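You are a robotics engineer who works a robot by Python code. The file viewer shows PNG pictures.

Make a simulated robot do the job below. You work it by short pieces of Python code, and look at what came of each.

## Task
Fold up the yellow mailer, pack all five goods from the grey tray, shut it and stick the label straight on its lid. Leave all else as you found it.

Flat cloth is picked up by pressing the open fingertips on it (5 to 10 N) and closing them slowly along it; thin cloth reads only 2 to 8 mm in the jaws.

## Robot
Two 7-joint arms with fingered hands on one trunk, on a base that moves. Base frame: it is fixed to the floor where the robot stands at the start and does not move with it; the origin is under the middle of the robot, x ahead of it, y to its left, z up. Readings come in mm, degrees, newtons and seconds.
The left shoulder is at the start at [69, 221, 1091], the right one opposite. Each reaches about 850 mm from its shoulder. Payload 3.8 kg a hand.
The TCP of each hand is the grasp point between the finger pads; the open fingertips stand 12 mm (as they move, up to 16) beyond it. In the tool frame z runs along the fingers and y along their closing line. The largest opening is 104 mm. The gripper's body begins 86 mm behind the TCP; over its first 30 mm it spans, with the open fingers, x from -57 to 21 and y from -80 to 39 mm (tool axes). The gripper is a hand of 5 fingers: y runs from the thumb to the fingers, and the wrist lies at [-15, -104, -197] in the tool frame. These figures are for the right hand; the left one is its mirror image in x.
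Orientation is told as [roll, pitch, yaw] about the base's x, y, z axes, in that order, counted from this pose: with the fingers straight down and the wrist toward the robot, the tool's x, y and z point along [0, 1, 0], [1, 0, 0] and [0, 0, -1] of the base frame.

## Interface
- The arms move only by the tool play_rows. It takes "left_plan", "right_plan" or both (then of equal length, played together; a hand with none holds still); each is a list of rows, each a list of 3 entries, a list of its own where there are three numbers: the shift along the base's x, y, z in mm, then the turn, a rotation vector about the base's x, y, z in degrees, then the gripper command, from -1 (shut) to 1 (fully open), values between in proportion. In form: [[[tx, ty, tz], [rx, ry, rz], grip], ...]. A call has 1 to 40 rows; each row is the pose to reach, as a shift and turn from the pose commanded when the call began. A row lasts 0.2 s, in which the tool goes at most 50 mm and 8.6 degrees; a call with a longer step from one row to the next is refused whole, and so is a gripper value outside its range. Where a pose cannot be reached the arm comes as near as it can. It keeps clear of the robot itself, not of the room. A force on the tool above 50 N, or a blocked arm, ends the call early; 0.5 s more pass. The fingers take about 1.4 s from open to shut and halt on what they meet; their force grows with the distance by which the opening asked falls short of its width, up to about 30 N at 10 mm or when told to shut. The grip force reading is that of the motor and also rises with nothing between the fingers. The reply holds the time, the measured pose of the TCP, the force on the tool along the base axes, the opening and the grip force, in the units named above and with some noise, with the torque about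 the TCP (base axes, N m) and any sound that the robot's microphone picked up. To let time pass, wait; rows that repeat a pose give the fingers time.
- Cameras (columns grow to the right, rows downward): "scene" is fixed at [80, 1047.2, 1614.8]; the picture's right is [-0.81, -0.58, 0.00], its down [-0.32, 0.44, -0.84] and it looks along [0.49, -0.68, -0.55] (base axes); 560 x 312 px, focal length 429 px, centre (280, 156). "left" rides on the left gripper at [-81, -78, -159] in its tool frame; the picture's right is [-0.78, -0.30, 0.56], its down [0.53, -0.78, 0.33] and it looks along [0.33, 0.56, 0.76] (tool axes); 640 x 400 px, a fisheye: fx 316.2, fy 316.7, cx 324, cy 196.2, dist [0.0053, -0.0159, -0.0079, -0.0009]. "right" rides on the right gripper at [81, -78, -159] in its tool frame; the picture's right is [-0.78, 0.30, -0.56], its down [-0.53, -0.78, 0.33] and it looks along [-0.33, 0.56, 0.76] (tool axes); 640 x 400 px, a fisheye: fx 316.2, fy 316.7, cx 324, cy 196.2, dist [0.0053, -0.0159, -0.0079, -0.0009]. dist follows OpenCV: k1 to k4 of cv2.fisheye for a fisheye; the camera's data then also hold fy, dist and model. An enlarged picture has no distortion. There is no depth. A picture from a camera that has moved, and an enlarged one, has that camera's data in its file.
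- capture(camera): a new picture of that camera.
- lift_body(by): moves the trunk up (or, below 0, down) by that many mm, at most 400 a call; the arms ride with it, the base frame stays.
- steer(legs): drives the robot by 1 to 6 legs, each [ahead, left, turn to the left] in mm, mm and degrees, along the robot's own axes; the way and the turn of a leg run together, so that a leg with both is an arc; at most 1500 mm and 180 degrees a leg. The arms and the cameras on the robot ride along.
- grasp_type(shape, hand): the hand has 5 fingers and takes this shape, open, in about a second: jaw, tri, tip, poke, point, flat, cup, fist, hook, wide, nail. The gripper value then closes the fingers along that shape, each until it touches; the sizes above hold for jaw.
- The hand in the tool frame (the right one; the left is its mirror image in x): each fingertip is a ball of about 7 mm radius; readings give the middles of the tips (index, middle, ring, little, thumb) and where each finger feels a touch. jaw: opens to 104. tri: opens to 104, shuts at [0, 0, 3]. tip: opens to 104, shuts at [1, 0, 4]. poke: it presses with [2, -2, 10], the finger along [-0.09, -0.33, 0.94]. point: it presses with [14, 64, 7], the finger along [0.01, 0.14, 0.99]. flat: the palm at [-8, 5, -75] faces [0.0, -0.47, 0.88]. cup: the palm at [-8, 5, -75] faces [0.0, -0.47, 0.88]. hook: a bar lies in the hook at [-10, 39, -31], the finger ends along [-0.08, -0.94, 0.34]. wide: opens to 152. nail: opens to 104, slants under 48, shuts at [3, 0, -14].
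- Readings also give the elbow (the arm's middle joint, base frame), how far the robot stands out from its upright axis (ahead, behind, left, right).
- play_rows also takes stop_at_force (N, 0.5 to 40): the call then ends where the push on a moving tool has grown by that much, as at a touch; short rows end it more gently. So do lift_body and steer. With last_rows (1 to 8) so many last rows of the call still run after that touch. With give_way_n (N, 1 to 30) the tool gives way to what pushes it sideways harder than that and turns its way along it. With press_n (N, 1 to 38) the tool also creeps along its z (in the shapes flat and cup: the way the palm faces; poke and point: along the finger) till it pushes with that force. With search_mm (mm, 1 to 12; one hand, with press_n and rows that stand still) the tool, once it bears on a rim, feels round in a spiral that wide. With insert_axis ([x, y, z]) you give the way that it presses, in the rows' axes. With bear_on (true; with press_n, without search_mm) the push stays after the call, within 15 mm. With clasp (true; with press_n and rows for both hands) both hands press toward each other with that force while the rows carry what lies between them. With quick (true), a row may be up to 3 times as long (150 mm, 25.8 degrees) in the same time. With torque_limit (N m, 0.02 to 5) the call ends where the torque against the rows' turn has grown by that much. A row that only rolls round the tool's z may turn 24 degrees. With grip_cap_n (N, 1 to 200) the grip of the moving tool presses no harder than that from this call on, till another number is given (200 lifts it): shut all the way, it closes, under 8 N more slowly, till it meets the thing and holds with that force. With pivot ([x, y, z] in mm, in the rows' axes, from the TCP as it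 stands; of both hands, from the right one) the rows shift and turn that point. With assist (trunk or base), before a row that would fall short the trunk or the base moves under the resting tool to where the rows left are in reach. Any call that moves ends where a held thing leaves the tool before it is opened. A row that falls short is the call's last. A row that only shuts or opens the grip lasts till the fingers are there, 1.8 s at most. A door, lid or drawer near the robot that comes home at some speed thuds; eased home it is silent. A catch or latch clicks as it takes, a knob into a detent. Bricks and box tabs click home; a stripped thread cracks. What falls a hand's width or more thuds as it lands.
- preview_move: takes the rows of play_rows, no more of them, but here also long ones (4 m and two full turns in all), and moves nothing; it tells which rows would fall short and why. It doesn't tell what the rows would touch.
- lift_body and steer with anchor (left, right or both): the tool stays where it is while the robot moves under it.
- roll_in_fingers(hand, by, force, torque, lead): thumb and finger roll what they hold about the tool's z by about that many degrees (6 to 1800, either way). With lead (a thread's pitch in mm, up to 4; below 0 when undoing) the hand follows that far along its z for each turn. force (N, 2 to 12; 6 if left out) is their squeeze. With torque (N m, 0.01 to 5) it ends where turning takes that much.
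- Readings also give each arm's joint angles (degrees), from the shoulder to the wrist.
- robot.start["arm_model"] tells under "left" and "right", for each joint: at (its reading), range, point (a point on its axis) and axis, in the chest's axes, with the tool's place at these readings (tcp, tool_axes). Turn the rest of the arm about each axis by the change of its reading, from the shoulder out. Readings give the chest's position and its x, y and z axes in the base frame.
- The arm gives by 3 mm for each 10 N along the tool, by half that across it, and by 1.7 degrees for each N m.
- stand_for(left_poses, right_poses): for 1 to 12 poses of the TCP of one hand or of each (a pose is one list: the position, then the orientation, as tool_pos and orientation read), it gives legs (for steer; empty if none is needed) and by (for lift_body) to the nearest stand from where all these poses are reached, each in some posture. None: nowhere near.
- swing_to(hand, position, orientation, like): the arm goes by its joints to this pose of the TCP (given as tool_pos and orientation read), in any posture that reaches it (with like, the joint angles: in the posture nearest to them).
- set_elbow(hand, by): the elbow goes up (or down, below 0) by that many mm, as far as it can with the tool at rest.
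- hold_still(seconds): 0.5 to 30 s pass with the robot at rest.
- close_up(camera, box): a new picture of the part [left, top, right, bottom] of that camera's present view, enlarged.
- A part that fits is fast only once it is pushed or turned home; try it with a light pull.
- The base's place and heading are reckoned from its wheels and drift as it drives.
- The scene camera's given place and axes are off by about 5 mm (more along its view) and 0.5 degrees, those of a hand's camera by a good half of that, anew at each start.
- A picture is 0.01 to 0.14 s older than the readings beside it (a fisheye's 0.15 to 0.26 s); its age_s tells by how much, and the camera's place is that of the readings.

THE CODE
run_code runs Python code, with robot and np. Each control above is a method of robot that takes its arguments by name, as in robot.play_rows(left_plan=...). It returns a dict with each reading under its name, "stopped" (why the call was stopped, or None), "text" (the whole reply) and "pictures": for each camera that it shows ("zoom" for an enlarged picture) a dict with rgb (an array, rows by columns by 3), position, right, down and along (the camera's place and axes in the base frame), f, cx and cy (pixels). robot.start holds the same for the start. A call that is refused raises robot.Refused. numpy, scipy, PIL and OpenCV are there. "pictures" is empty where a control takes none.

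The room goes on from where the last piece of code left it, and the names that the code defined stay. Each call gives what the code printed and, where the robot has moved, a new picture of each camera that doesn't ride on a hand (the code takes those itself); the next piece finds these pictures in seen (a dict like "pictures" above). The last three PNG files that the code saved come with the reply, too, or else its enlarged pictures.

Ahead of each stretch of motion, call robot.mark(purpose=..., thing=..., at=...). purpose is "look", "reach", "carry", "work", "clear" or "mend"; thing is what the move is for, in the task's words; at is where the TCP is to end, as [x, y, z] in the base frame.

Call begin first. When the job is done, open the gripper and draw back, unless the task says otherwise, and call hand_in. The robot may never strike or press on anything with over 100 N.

Request:
begin()

```text
The code runs in /workdir/runs/start0.
time_s: 0.0
left_tool_pos: [500.3, 248.3, 1062.7]
left_orientation: [0.1, 0.0, 0.0]
left_wrist_force: [0.7, 0.6, -0.7]
left_wrist_torque: [-0.01, 0.0, 0.0]
left_width: 103.8
left_grasp_force: 0.0
left_shape: jaw
left_fingertips: [[-6.0, 58.2, 4.0], [12.0, 59.3, 4.0], [27.7, 59.8, 0.3], [43.2, 56.8, -18.1], [0.0, -59.1, 2.0]]
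left_joint angles: [70.3, 45.7, -18.6, 118.2, 55.6, -115.1, 36.2]
left_elbow: [263.2, 424.1, 1003.9]
right_tool_pos: [512.2, -199.4, 1029.5]
right_orientation: [-0.1, -0.1, 0.0]
right_wrist_force: [0.7, -0.2, 0.3]
right_wrist_torque: [0.01, -0.01, 0.03]
right_width: 103.5
right_grasp_force: 0.0
right_shape: jaw
right_fingertips: [[6.1, 57.8, 2.8], [-11.8, 59.0, 3.3], [-28.2, 59.1, 0.4], [-43.1, 56.9, -18.8], [0.4, -58.4, 1.8]]
right_joint angles: [67.3, 37.7, -23.1, 119.5, 46.6, -115.1, 39.1]
right_elbow: [276.6, -392.2, 978.7]
trunk travel left (down, up): [-175.0, 281.0]
robot x, y, heading: [-1.1, -2.7, 0.0]
stands out: [589.0, 331.0, 503.0, 468.0]
chest position: [29.6, -0.2, 1099.1]
chest axes: [[0.9785, 0.0, -0.2062], [0.0, 1.0, 0.0], [0.2062, 0.0, 0.9785]]
at 0 s; pictures: scene
```

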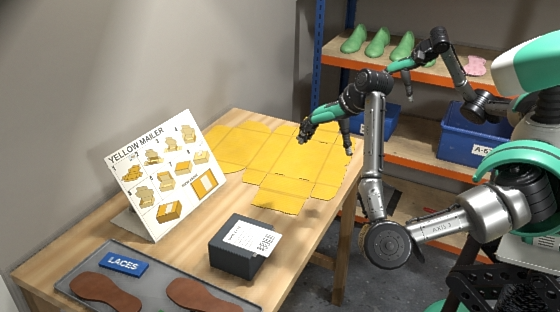

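```python
from PIL import Image
import os
print(robot.start.keys())
def save(p,name,scale=1):
    im=Image.fromarray(np.asarray(p['rgb']).astype(np.uint8))
    if scale!=1: im=im.resize((int(im.width*scale),int(im.height*scale)),Image.LANCZOS)
    im.save(name)
r=robot.close_up(camera='scene',box=[95,100,240,250])
print(r['pictures'].keys()); p=r['pictures']['zoom']; print({k:(v if k!='rgb' else v.shape) for k,v in p.items()})
save(p,'card.png')
L0=robot.capture(camera='left')['pictures']['left']; R0=robot.capture(camera='right')['pictures']['right']
save(L0,'l.png',1.5);save(R0,'r.png',1.5)
print({k:(v if k!='rgb' else v.shape) for k,v in L0.items()})
print(robot.start['arm_model'])
```

```text
dict_keys(['stopped', 'text', 'time_s', 'left_tool_pos', 'left_orientation', 'left_wrist_force', 'left_wrist_torque', 'left_width', 'left_grasp_force', 'left_shape', 'left_fingertips', 'left_joint angles', 'left_elbow', 'right_tool_pos', 'right_orientation', 'right_wrist_force', 'right_wrist_torque', 'right_width', 'right_grasp_force', 'right_shape', 'right_fingertips', 'right_joint angles', 'right_elbow', 'trunk travel left (down, up)', 'robot x, y, heading', 'stands out', 'chest position', 'chest axes', 'pictures', 'arm_model'])
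dict_keys(['zoom'])
{'position': array([  80. , 1047.2, 1614.8]), 'right': array([-0.812 , -0.5837,  0.    ]), 'down': array([-0.3197,  0.4447, -0.8366]), 'along': array([ 0.4884, -0.6793, -0.5477]), 'f': 891.5, 'cx': 514.0, 'cy': 116.5, 'age_s': 0.108, 'rgb': (312, 560, 3)}
{'position': array([ 422.6,  166.8, 1222.1]), 'right': array([-0.297 , -0.7765, -0.5558]), 'down': array([-0.7768,  0.535 , -0.3324]), 'along': array([ 0.5554,  0.333 , -0.762 ]), 'f': 316.2, 'cx': 324.0, 'cy': 196.2, 'fy': 316.7, 'dist': array([ 0.0053, -0.0159, -0.0079, -0.0009]), 'model': 'fisheye', 'age_s': 0.191, 'rgb': (400, 640, 3)}
{'left': {'at': [70.26, 45.65, -18.64, 118.2, 55.64, -115.12, 36.21], 'range': [[-66.0, 170.0], [-23.0, 147.0], [-147.0, 147.0], [2.0, 144.0], [-164.0, 164.0], [-115.0, 115.0], [-172.0, 172.0]], 'point': [[39.6, 152.1, 0.2], [39.6, 221.1, 0.2], [97.3, 283.7, -20.5], [247.6, 423.3, -44.6], [289.1, 382.7, 47.7], [324.9, 263.4, 232.8], [366.3, 263.4, 196.6]], 'axis': [[0.0, -1.0, 0.0], [0.3374, 0.0, 0.9414], [-0.658, -0.7151, 0.2358], [0.53, -0.6623, -0.5296], [-0.1605, 0.5349, -0.8295], [-0.3883, -0.8069, -0.4452], [-0.7535, -0.0001, 0.6575]], 'slides': [False, False, False, False, False, False, False], 'tcp': [467.7, 248.4, 61.3], 'tool_axes': [[-0.0002, 1.0, 0.0], [0.9785, 0.0002, 0.2061], [0.2061, 0.0001, -0.9785]]}, 'right': {'at': [67.26, 37.72, -23.09, 119.48, 46.56, -115.08, 39.09], 'range': [[-66.0, 170.0], [-23.0, 147.0], [-147.0, 147.0], [2.0, 144.0], [-164.0, 164.0], [-115.0, 115.0], [-172.0, 172.0]], 'point': [[39.6, -152.1, 0.2], [39.6, -221.1, 0.2], [103.6, -274.7, -26.6], [269.8, -390.6, -66.7], [311.9, -341.9, 21.3], [343.8, -214.5, 201.6], [385.2, -214.5, 165.4]], 'axis': [[0.0, -1.0, 0.0], [-0.3862, 0.0, -0.9224], [0.7297, -0.6117, -0.3056], [-0.3675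, -0.7277, 0.5791], [0.1428, 0.5712, 0.8083], [0.4145, -0.7761, 0.4752], [0.7535, -0.0001, -0.6574]], 'slides': [False, False, False, False, False, False, False], 'tcp': [486.6, -199.5, 30.1], 'tool_axes': [[0.0, 1.0, -0.0001], [0.9785, 0.0, 0.2061], [0.2061, -0.0001, -0.9785]]}}
at 0 s; pictures: card.png, l.png, r.png
```

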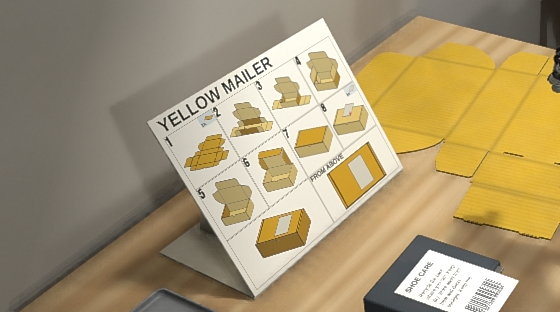

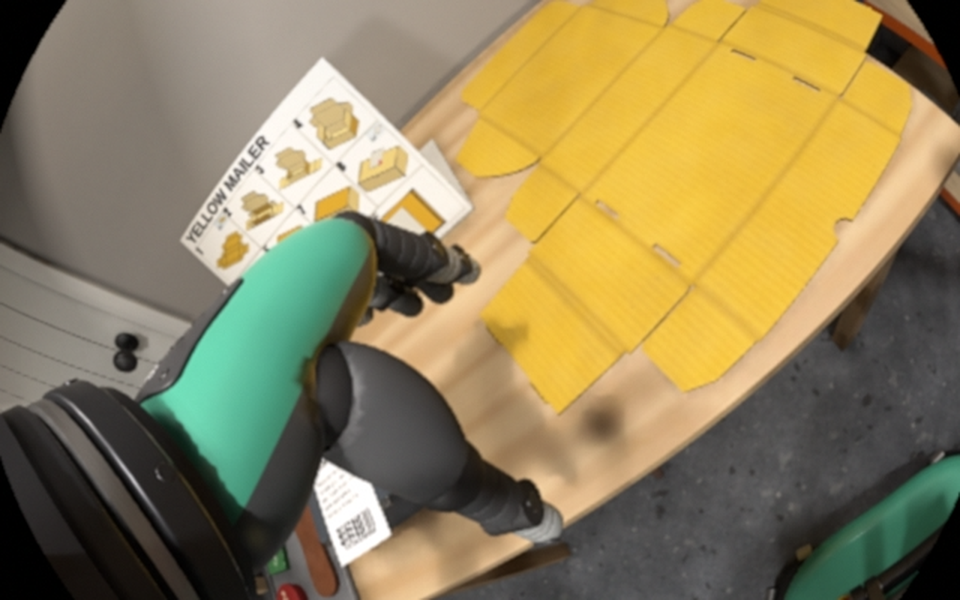

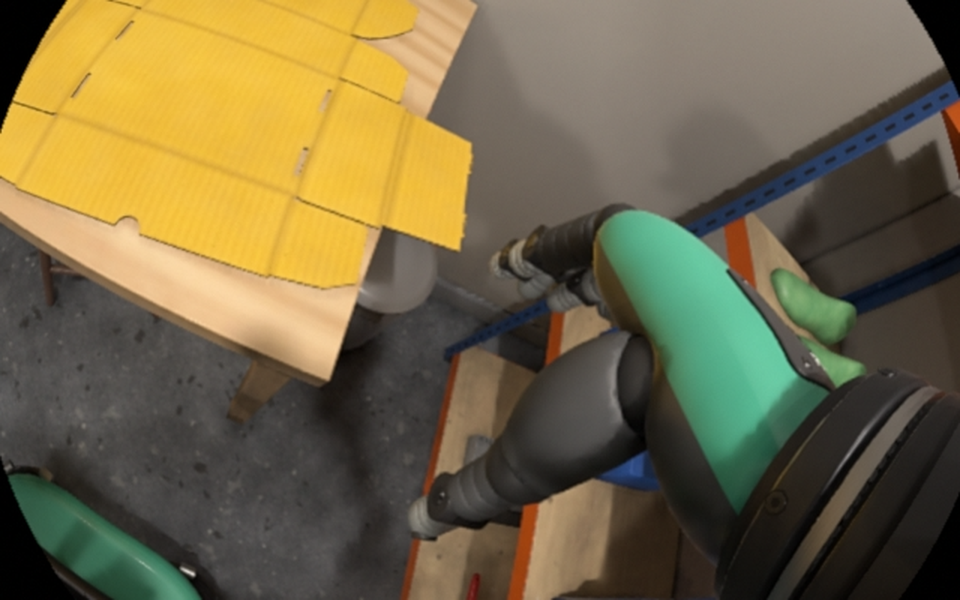

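```python
for n,b in [('a',[112,135,182,187]),('b',[150,112,220,164]),('c',[150,160,230,225])]:
    p=robot.close_up(camera='scene',box=b)['pictures']['zoom']; save(p,n+'.png',2)
```

```text
at 0 s; pictures: a.png, b.png, c.png
```

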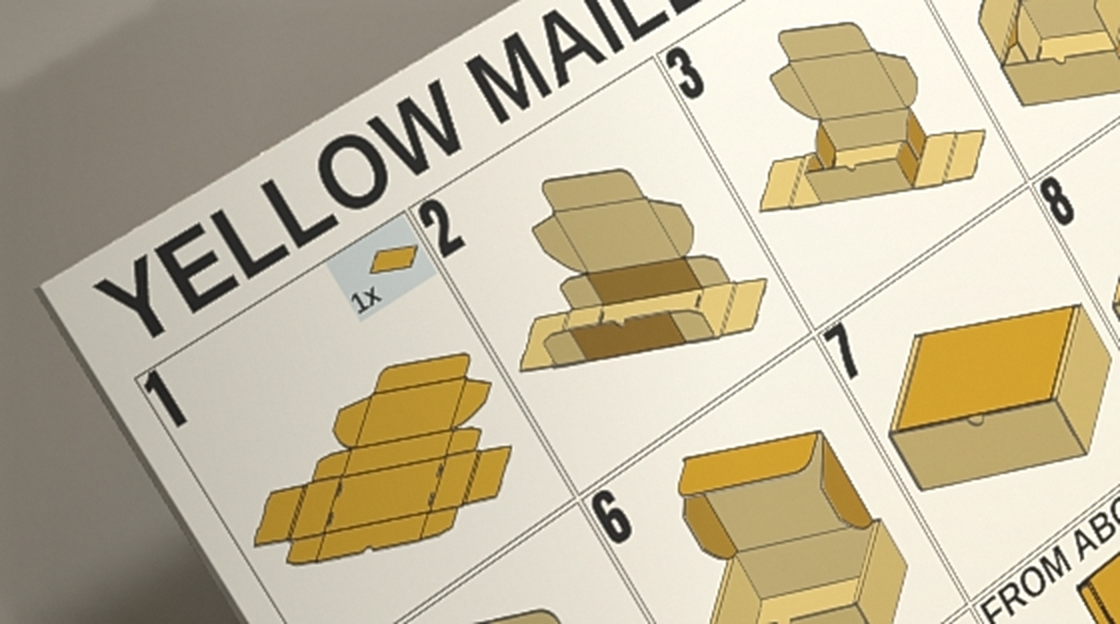

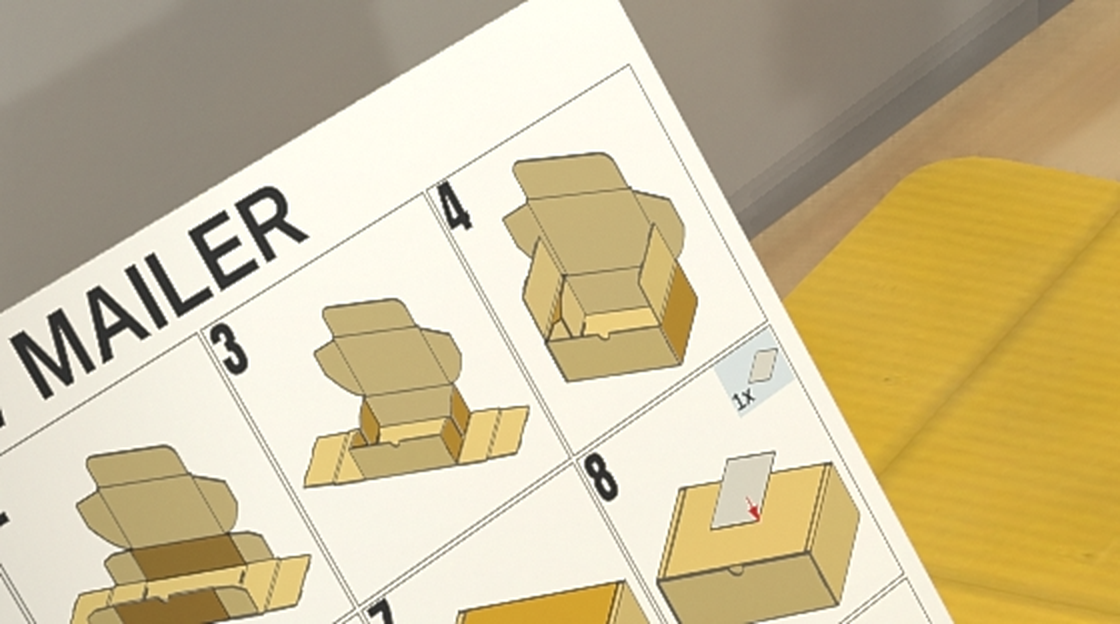

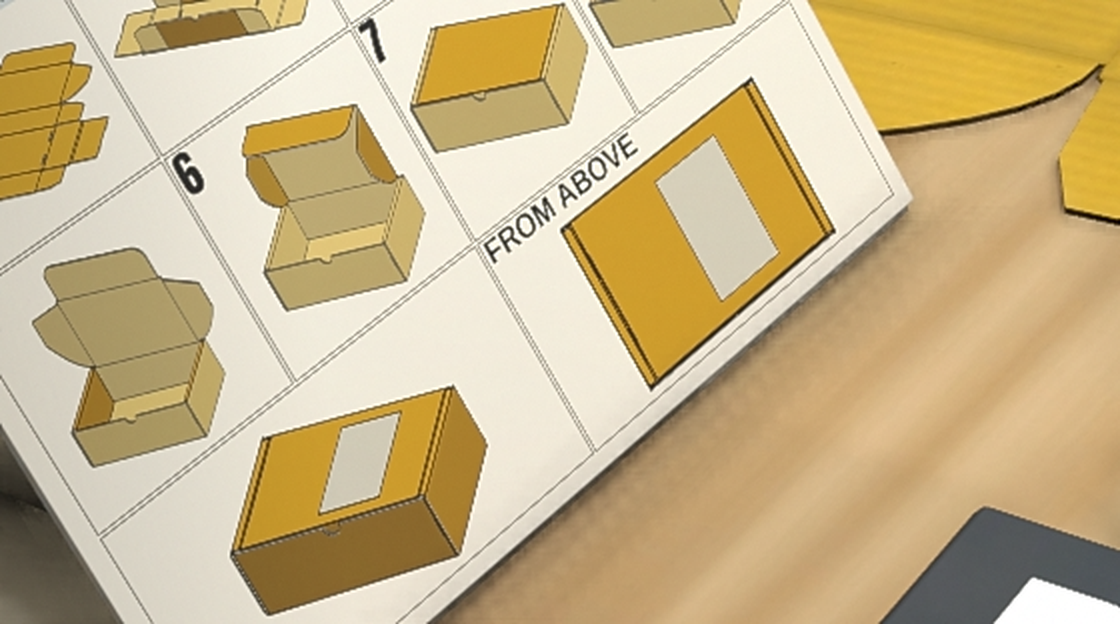

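```python
for n,c,b in [('a','left',[120,95,220,195]),('b','left',[180,40,310,160]),('c','scene',[40,200,300,312])]:
    p=robot.close_up(camera=c,box=b)['pictures']['zoom']; save(p,n+'.png',2)
```

```text
at 0 s; pictures: a.png, b.png, c.png
```

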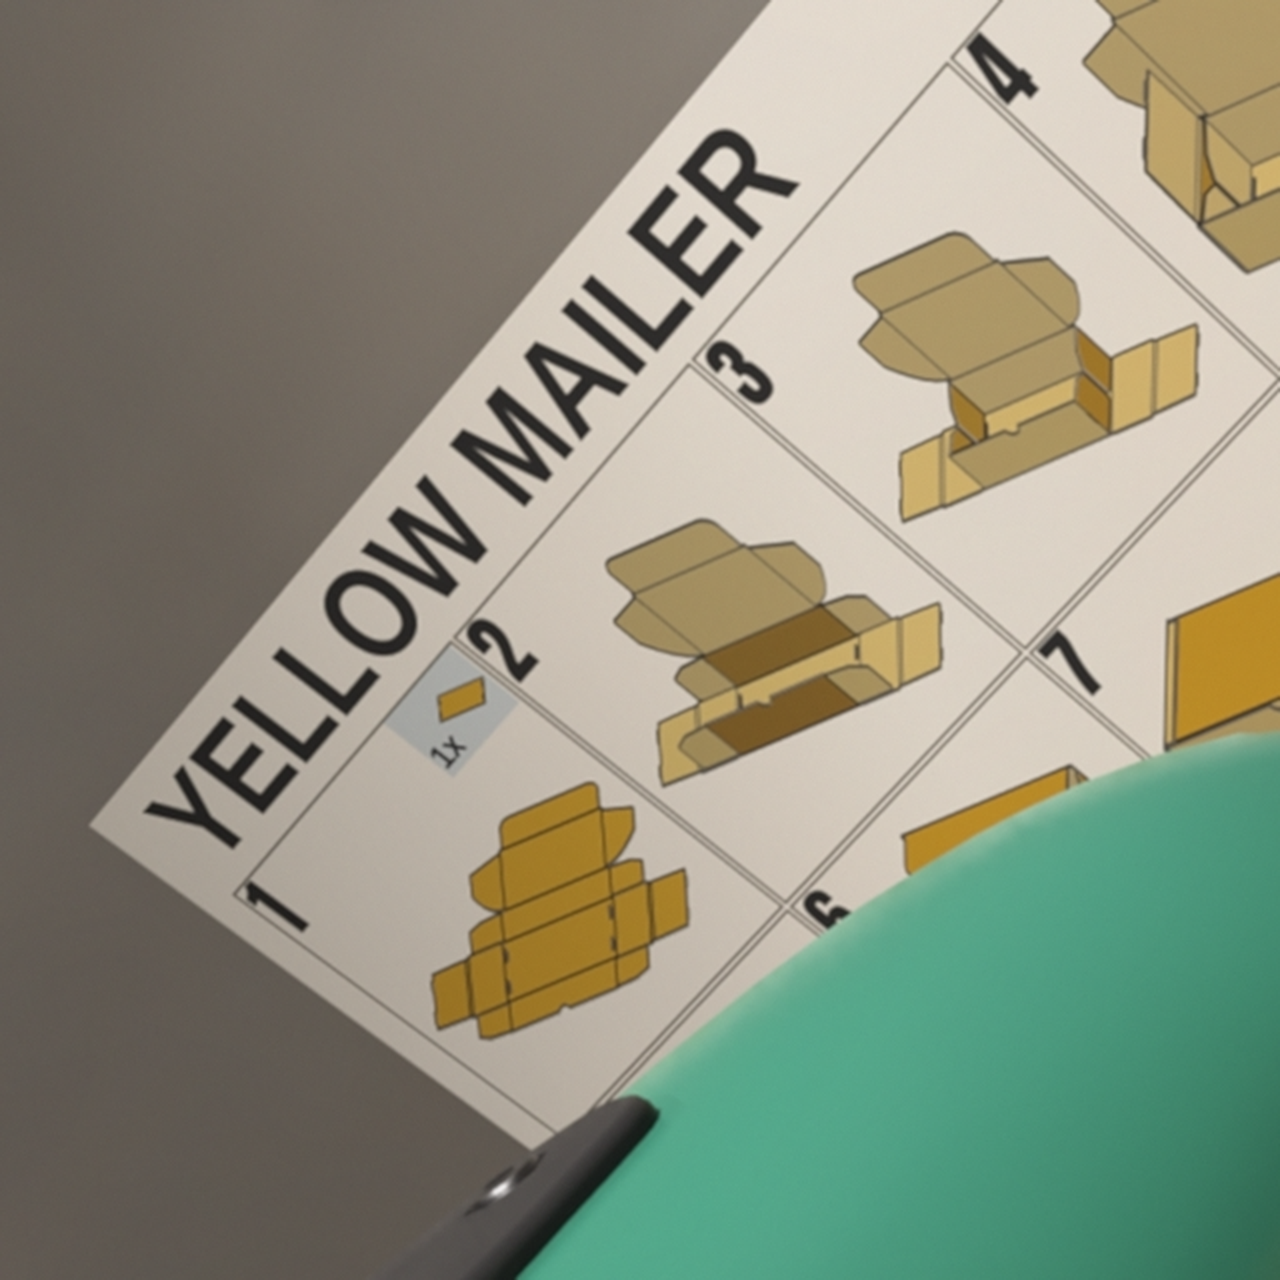

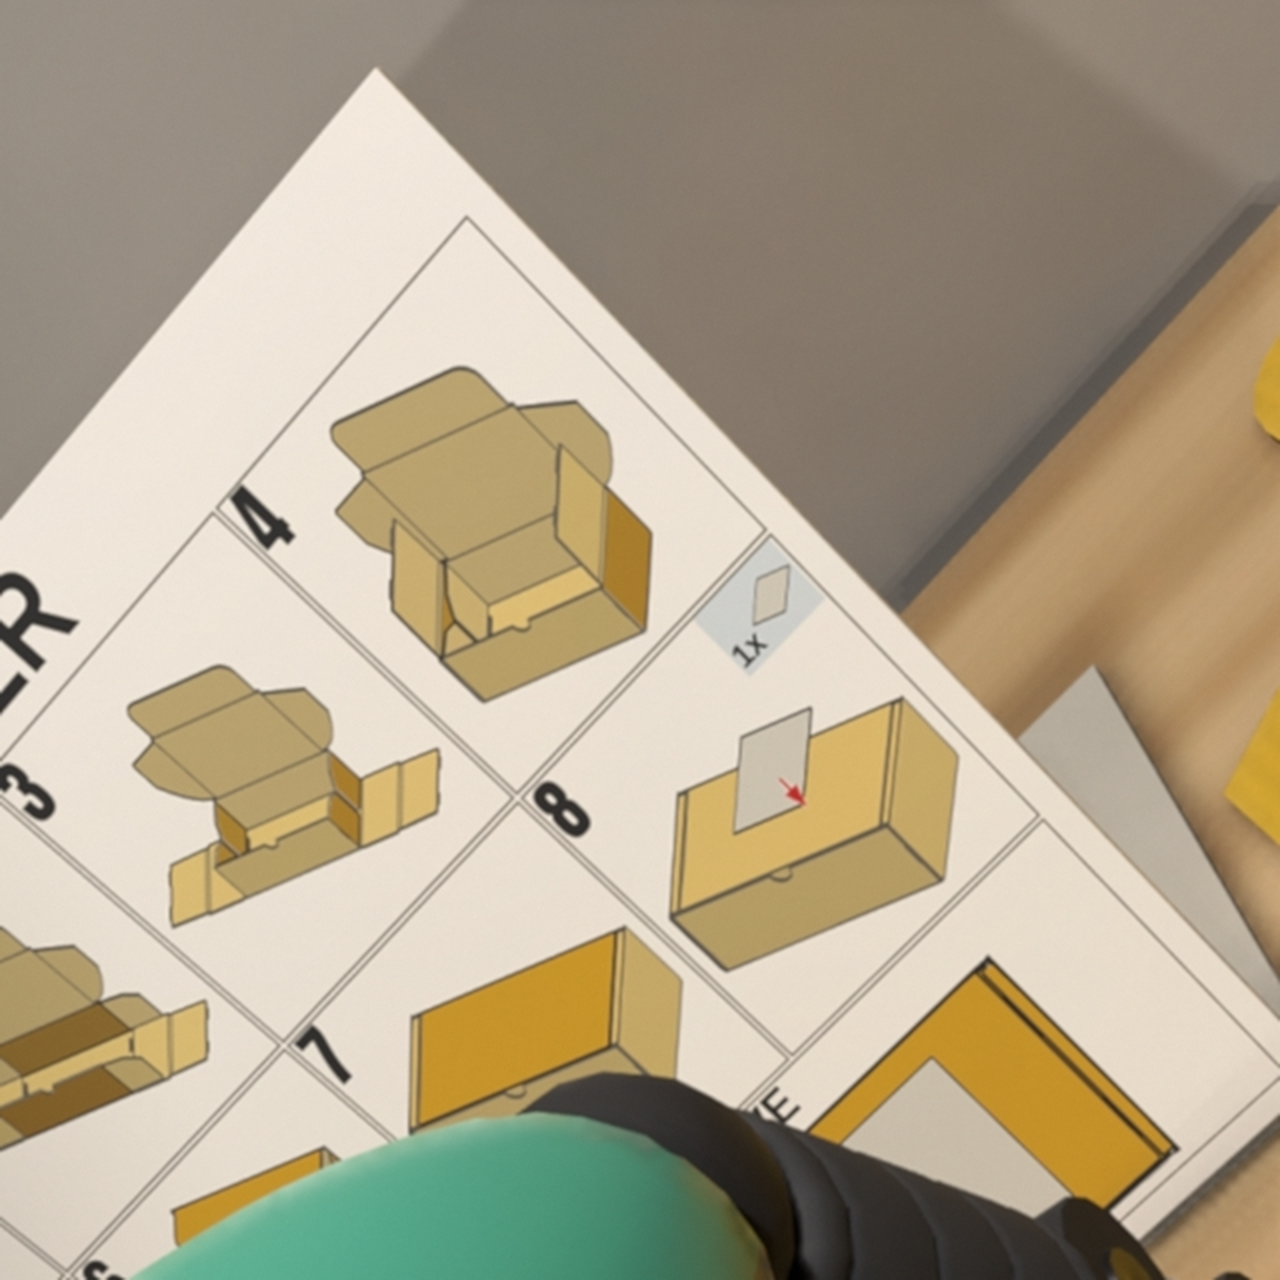

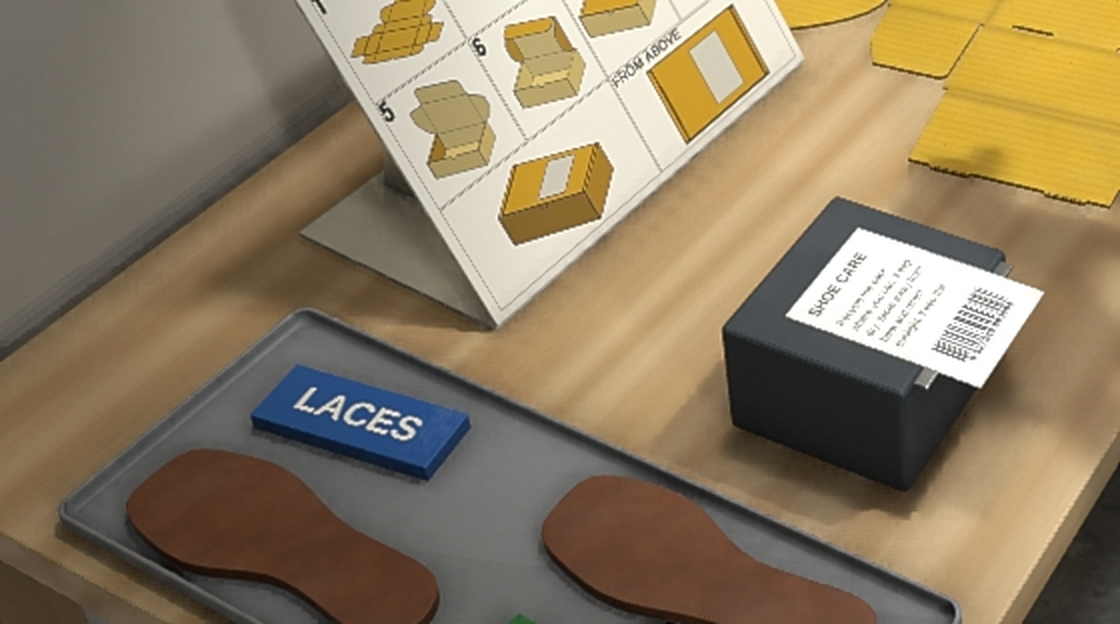

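```python
import cv2
from scipy.spatial.transform import Rotation as Rot
def project(p,P):
    P=np.atleast_2d(np.asarray(P,float)); d=P-np.asarray(p['position'])
    x=d@np.asarray(p['right']); y=d@np.asarray(p['down']); z=d@np.asarray(p['along'])
    if p.get('model')=='fisheye':
        r=np.hypot(x,y); th=np.arctan2(r,z); k=p['dist']
        td=th*(1+k[0]*th**2+k[1]*th**4+k[2]*th**6+k[3]*th**8)
        s=td/np.maximum(r,1e-9)
        u=p['cx']+p['f']*x*s; v=p['cy']+p['fy']*y*s
        u[th>1.35]=-1e4
    else:
        u=p['cx']+p['f']*x/z; v=p['cy']+p.get('fy',p['f'])*y/z
        u[z<=0]=-1e4
    return np.stack([u,v],1)
def ray(p,u,v):
    x=(u-p['cx'])/p['f']; y=(v-p['cy'])/p.get('fy',p['f'])
    if p.get('model')=='fisheye':
        td=np.hypot(x,y); th=td; k=p['dist']
        for _ in range(30):
            f=th*(1+k[0]*th**2+k[1]*th**4+k[2]*th**6+k[3]*th**8)-td
            df=1+3*k[0]*th**2+5*k[1]*th**4+7*k[2]*th**6+9*k[3]*th**8
            th-=f/df
        s=np.sin(th)/max(td,1e-9); d=np.array([x*s,y*s,np.cos(th)])
    else: d=np.array([x,y,1.]); d/=np.linalg.norm(d)
    return np.asarray(p['position'],float), d[0]*np.asarray(p['right'])+d[1]*np.asarray(p['down'])+d[2]*np.asarray(p['along'])
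def onz(p,u,v,z):
    o,d=ray(p,u,v); return o+d*(z-o[2])/d[2]
def tri(*obs):
    A=np.zeros((3,3));b=np.zeros(3);rs=[]
    for p,u,v in obs:
        o,d=ray(p,u,v); M=np.eye(3)-np.outer(d,d); A+=M;b+=M@o; rs.append((o,M))
    X=np.linalg.solve(A,b); return X,[round(float(np.linalg.norm(M@(X-o))),1) for o,M in rs]
def ortho(p,z,x0,x1,y0,y1,s=1.5,grid=50):
    # picture: up = +x, left = +y
    H=int((x1-x0)*s);W=int((y1-y0)*s)
    X=x1-(np.arange(H)+.5)/s; Y=y1-(np.arange(W)+.5)/s
    XX,YY=np.meshgrid(X,Y,indexing='ij'); P=np.stack([XX.ravel(),YY.ravel(),np.full(XX.size,z)],1)
    uv=project(p,P).astype(np.float32)
    im=cv2.remap(np.asarray(p['rgb']).astype(np.uint8),uv[:,0].reshape(H,W)-.5,uv[:,1].reshape(H,W)-.5,cv2.INTER_CUBIC)
    if grid:
        ov=im.copy()
        for x in np.arange(np.ceil(x0/grid)*grid,x1,grid):
            r=int((x1-x)*s); cv2.line(ov,(0,r),(W,r),(0,0,255),1)
        for y in np.arange(np.ceil(y0/grid)*grid,y1,grid):
            c=int((y1-y)*s); cv2.line(ov,(c,0),(c,H),(0,0,255),1)
        im=cv2.addWeighted(im,.75,ov,.25,0)
        for x in np.arange(np.ceil(x0/grid)*grid,x1,grid):
            cv2.putText(im,str(int(x)),(2,int((x1-x)*s)-2),0,.4,(255,0,0),1)
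        for y in np.arange(np.ceil(y0/grid)*grid,y1,grid):
            cv2.putText(im,str(int(y)),(int((y1-y)*s)+2,12),0,.4,(255,0,0),1)
    return im
def sv(im,n): Image.fromarray(im).save(n)
S0=robot.capture(camera='scene')['pictures']['scene']
# notch centre, wall corners
print(tri((L0,843/1.5,226/1.5),(R0,128/1.5,222/1.5)))
print(tri((L0,690/1.5,287/1.5),(R0,55/1.5,113/1.5)))
print(tri((L0,841/1.5,96/1.5),(R0,298/1.5,199/1.5)))
print(tri((L0,806/1.5,83/1.5),(R0,301/1.5,161/1.5)))
print(tri((L0,667/1.5,254/1.5),(R0,81/1.5,85/1.5)))
print(tri((L0,558/1.5,412/1.5),(S0,298,215)))
print(tri((L0,482/1.5,316/1.5),(S0,251,203)))
```

```text
(array([545.77801474,  17.74406173, 857.60771769]), [0.5, 0.5])
(array([580.11631707, 155.2079768 , 852.53945489]), [0.3, 0.3])
(array([646.61714669, -79.9192777 , 855.28062087]), [0.6, 0.6])
(array([679.22485654, -61.5516317 , 857.22606065]), [0.1, 0.1])
(array([615.60613408, 156.48167418, 855.26412716]), [0.9, 0.9])
(array([549.67076293, 306.55023045, 850.28735408]), [3.1, 3.1])
(array([680.23180861, 343.65191853, 850.89359747]), [5.5, 5.5])
at 0 s; pictures: none, as the robot has not moved
```

```python
sv(ortho(L0,855,450,1100,-280,420,1.6),'a.png')
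sv(ortho(R0,855,450,1100,-280,420,1.6),'b.png')
z=robot.close_up(camera='scene',box=[185,95,375,220])['pictures']['zoom']
sv(ortho(z,855,450,1100,-280,420,1.6),'c.png')
```

```text
at 0 s; pictures: a.png, b.png, c.png
```

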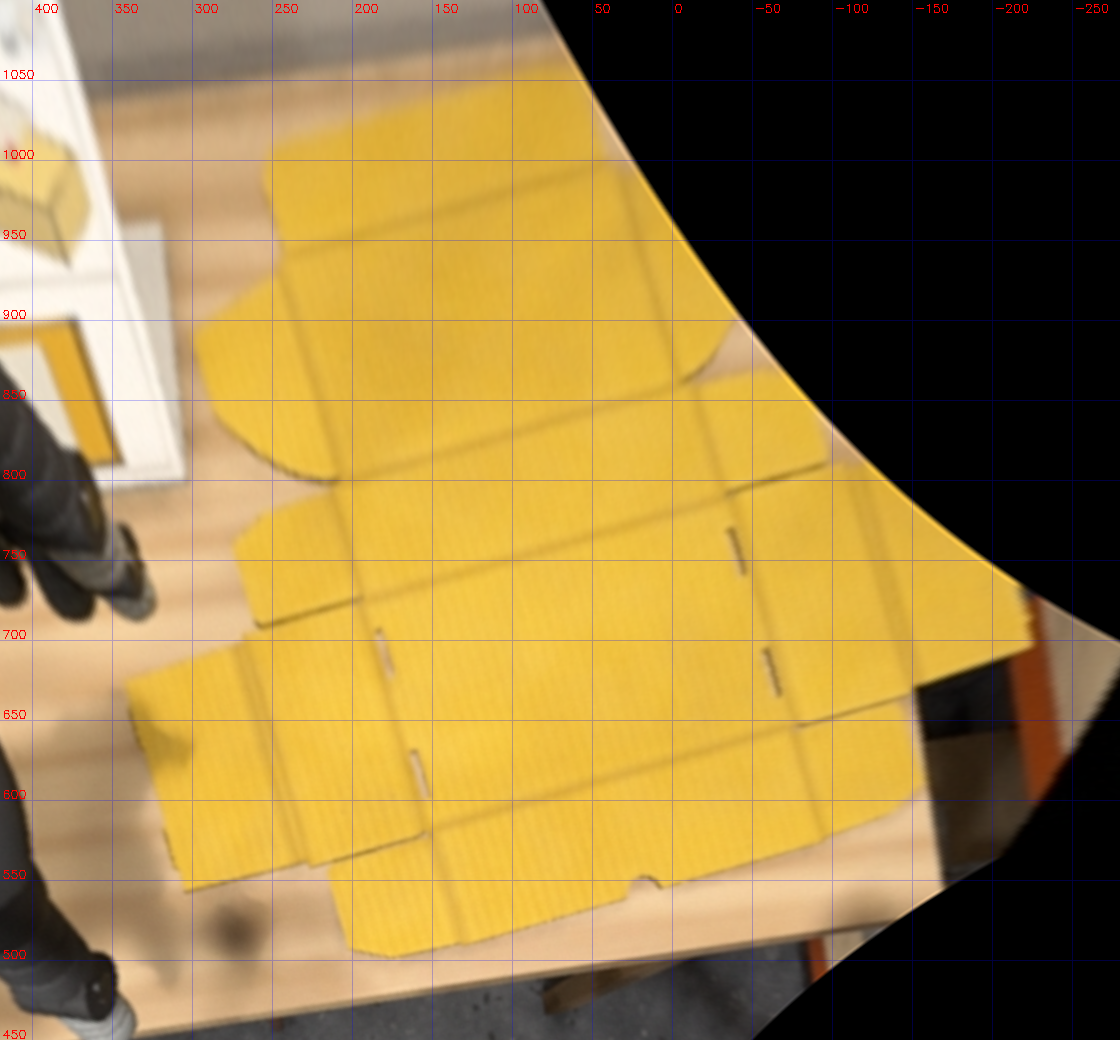

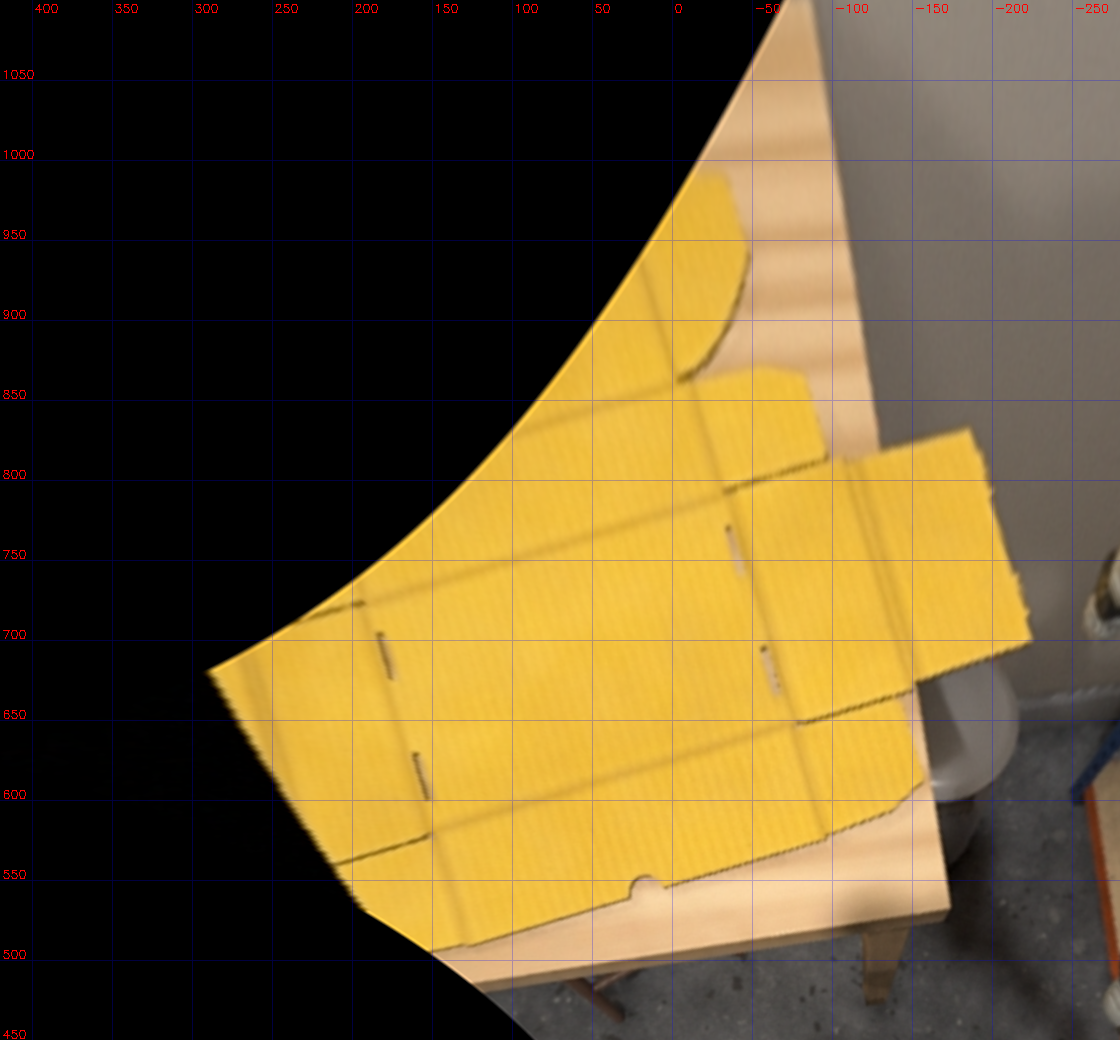

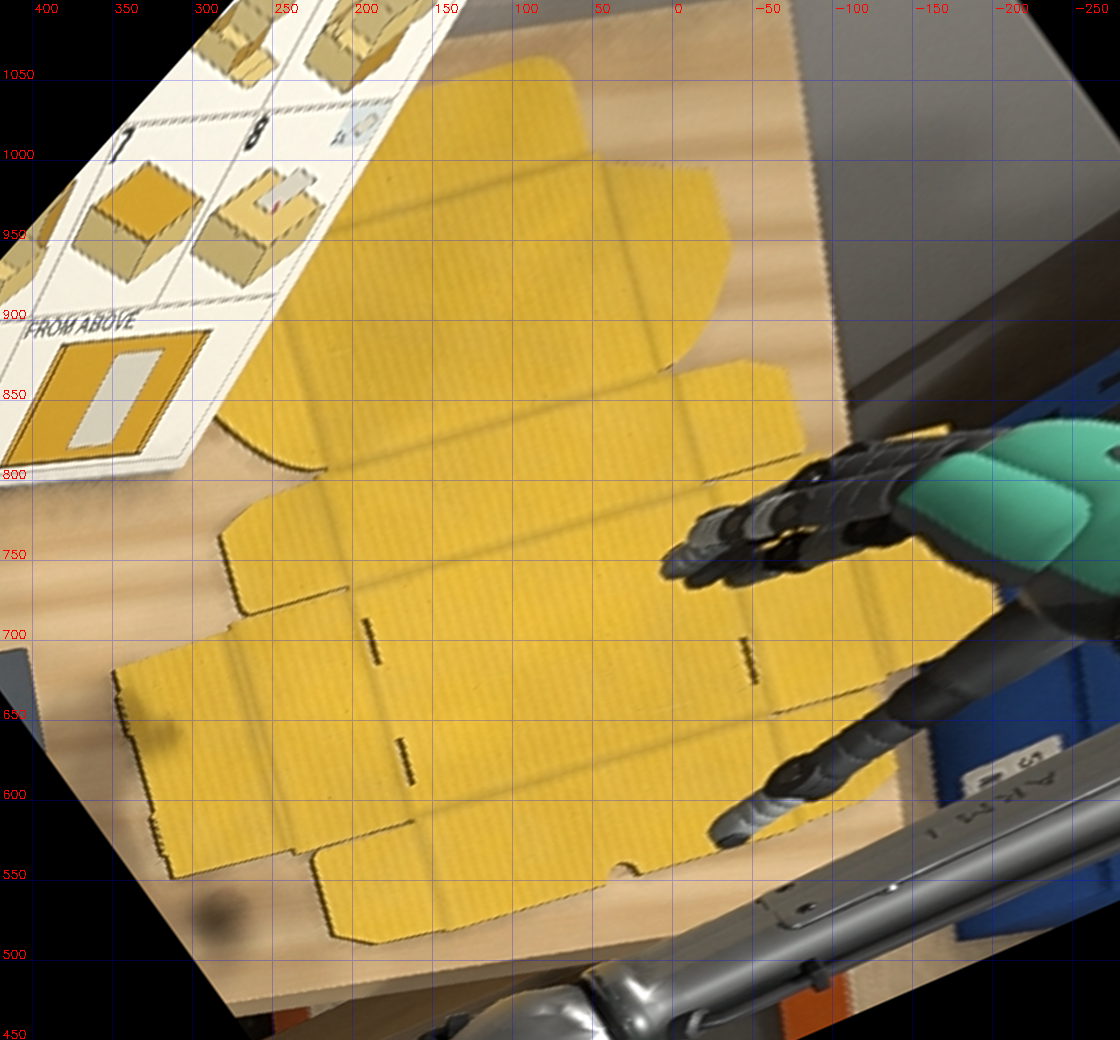

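```python
def frame(c,hd):
    a=np.radians(hd); return np.array([c[0],c[1],0.]),np.array([np.cos(a),np.sin(a),0]),np.array([-np.sin(a),np.cos(a),0])
def orthoB(p,z,u0,u1,v0,v1,s=2,grid=25,F=None,lab=1):
    c,U,V=F if F is not None else BF
    H=int((u1-u0)*s);W=int((v1-v0)*s)
    X=u1-(np.arange(H)+.5)/s; Y=v1-(np.arange(W)+.5)/s
    XX,YY=np.meshgrid(X,Y,indexing='ij'); P=c+XX.ravel()[:,None]*U+YY.ravel()[:,None]*V; P[:,2]=z
    ps=p if isinstance(p,list) else [p]
    im=np.zeros((H,W,3),np.uint8)
    for q in ps:
        uv=project(q,P).astype(np.float32); h,w=q['rgb'].shape[:2]
        m=((uv[:,0]>1)&(uv[:,0]<w-1)&(uv[:,1]>1)&(uv[:,1]<h-1)).reshape(H,W)
        t=cv2.remap(np.asarray(q['rgb']).astype(np.uint8),uv[:,0].reshape(H,W)-.5,uv[:,1].reshape(H,W)-.5,cv2.INTER_CUBIC)
        im[m]=t[m]
    if grid:
        ov=im.copy()
        for x in np.arange(np.ceil(u0/grid)*grid,u1,grid):
            r=int((u1-x)*s); cv2.line(ov,(0,r),(W,r),(0,0,255),1)
        for y in np.arange(np.ceil(v0/grid)*grid,v1,grid):
            cc=int((v1-y)*s); cv2.line(ov,(cc,0),(cc,H),(0,0,255),1)
        im=cv2.addWeighted(im,.8,ov,.2,0)
        for x in np.arange(np.ceil(u0/grid)*grid,u1,grid):
            cv2.putText(im,str(int(x)),(2,int((u1-x)*s)-2),0,.4,(255,0,0),1)
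        for y in np.arange(np.ceil(v0/grid)*grid,v1,grid):
            cv2.putText(im,str(int(y)),(int((v1-y)*s)+2,12),0,.4,(255,0,0),1)
    return im
BF=frame((686.5,59),16.4)
def zoom(cam,b): return robot.close_up(camera=cam,box=[int(x) for x in b])['pictures']['zoom']
ZL=[zoom('left',[x,y,x+150,y+150]) for x in (290,400,490) for y in (0,130)]
ZR=[zoom('right',[x,y,x+130,y+130]) for x in (0,100,200) for y in (0,80)]
sv(orthoB(ZL,855,-200,380,-300,300,2.2),'a.png')
sv(orthoB(ZR,855,-200,380,-300,300,2.2),'b.png')
save(zoom('scene',[240,170,330,220]),'c.png',2)
```

```text
at 0 s; pictures: a.png, b.png, c.png
```

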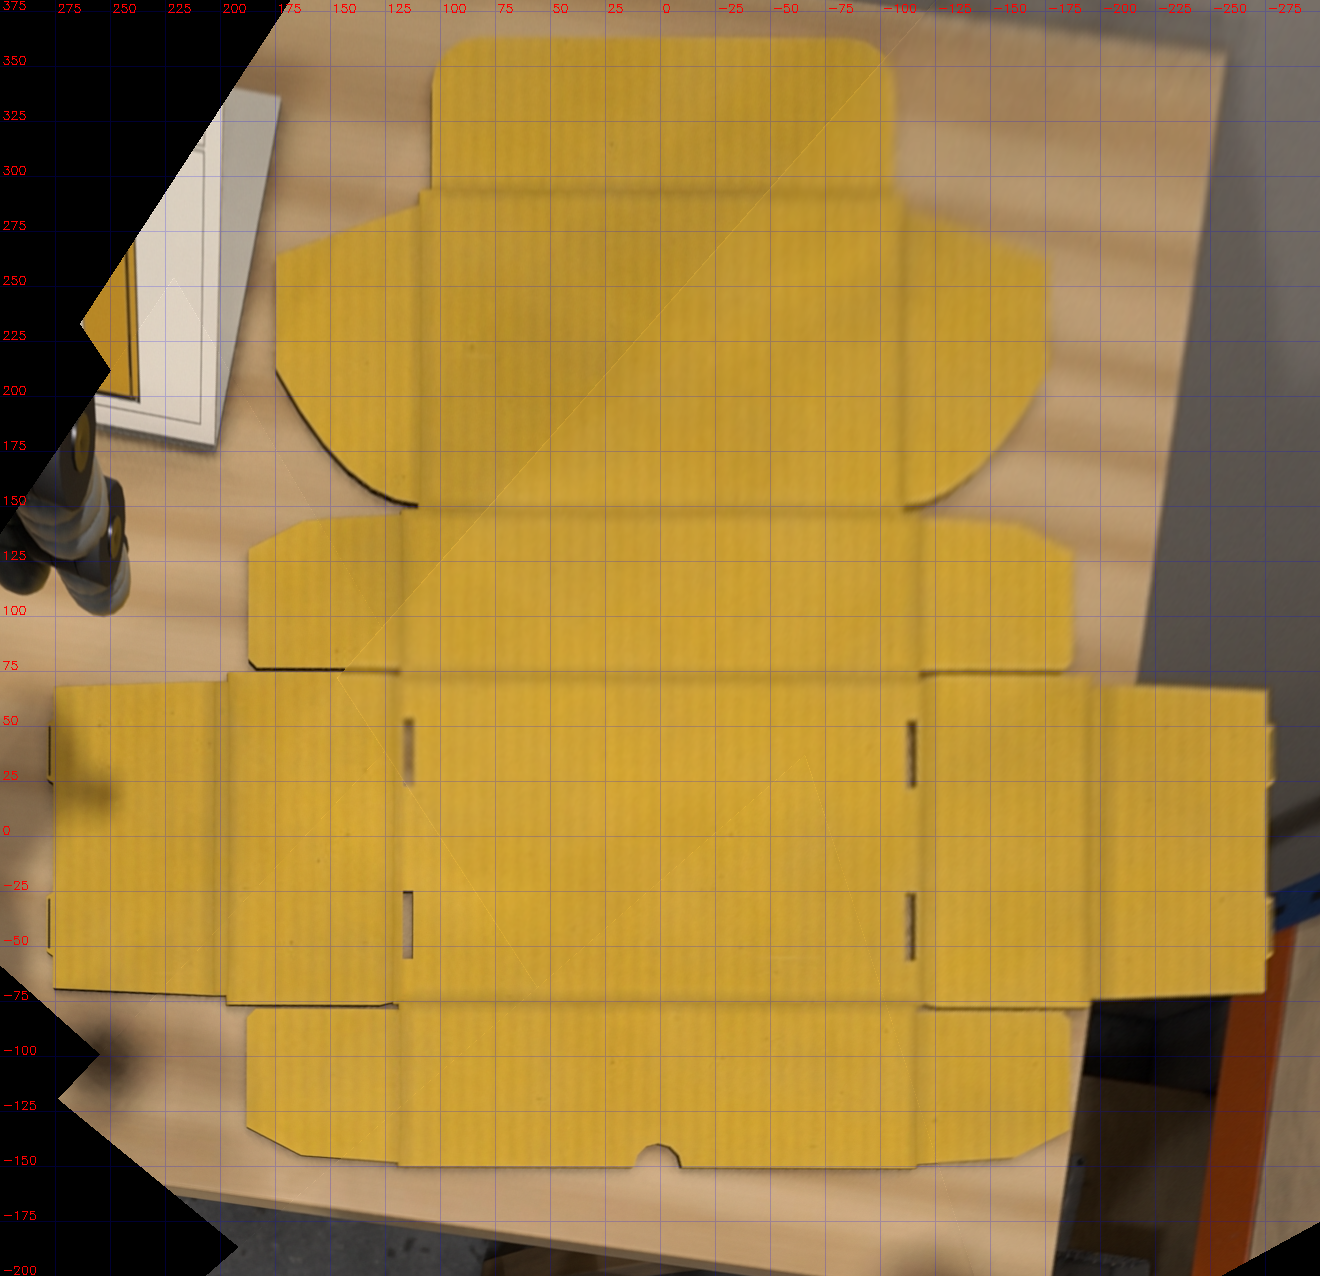

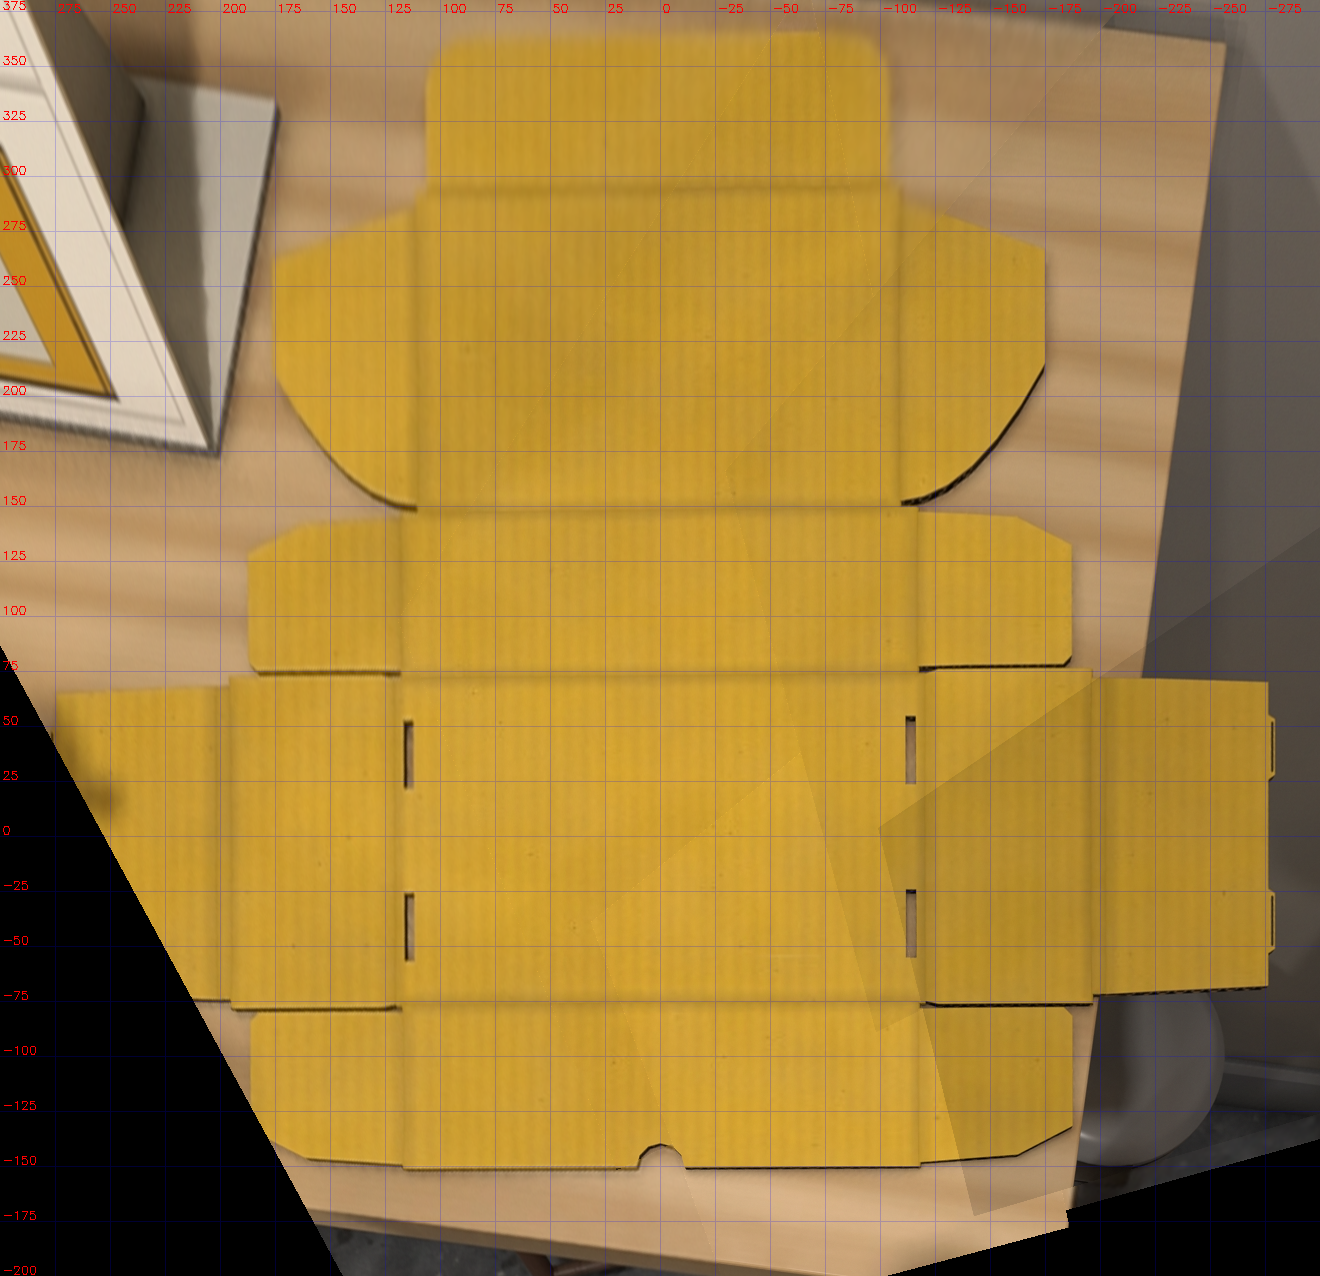

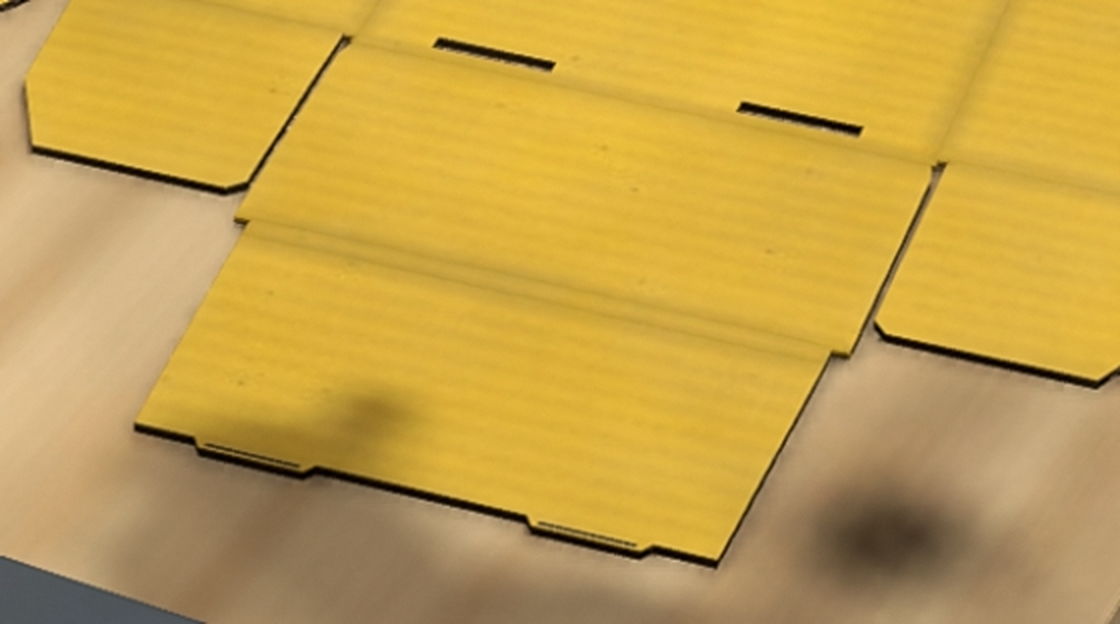

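```python
print('base nub',tri((L0,805/1.5,553/1.5),(R0,188/1.5,572/1.5)))
print('base nub2',tri((L0,940/1.5,457/1.5),(R0,188/1.5,572/1.5)))
save(zoom('scene',[280,0,560,160]),'a.png',2)
save(zoom('scene',[285,60,425,190]),'b.png',2)
save(zoom('left',[150,280,290,400]),'c.png',1.5)
```

```text
base nub (array([1229.03043709,  128.77033327, 5101.37218938]), [35.3, 35.3])
base nub2 (array([ 210.14114364, -185.63576648,  151.05060261]), [2.5, 2.5])
at 0 s; pictures: a.png, b.png, c.png
```

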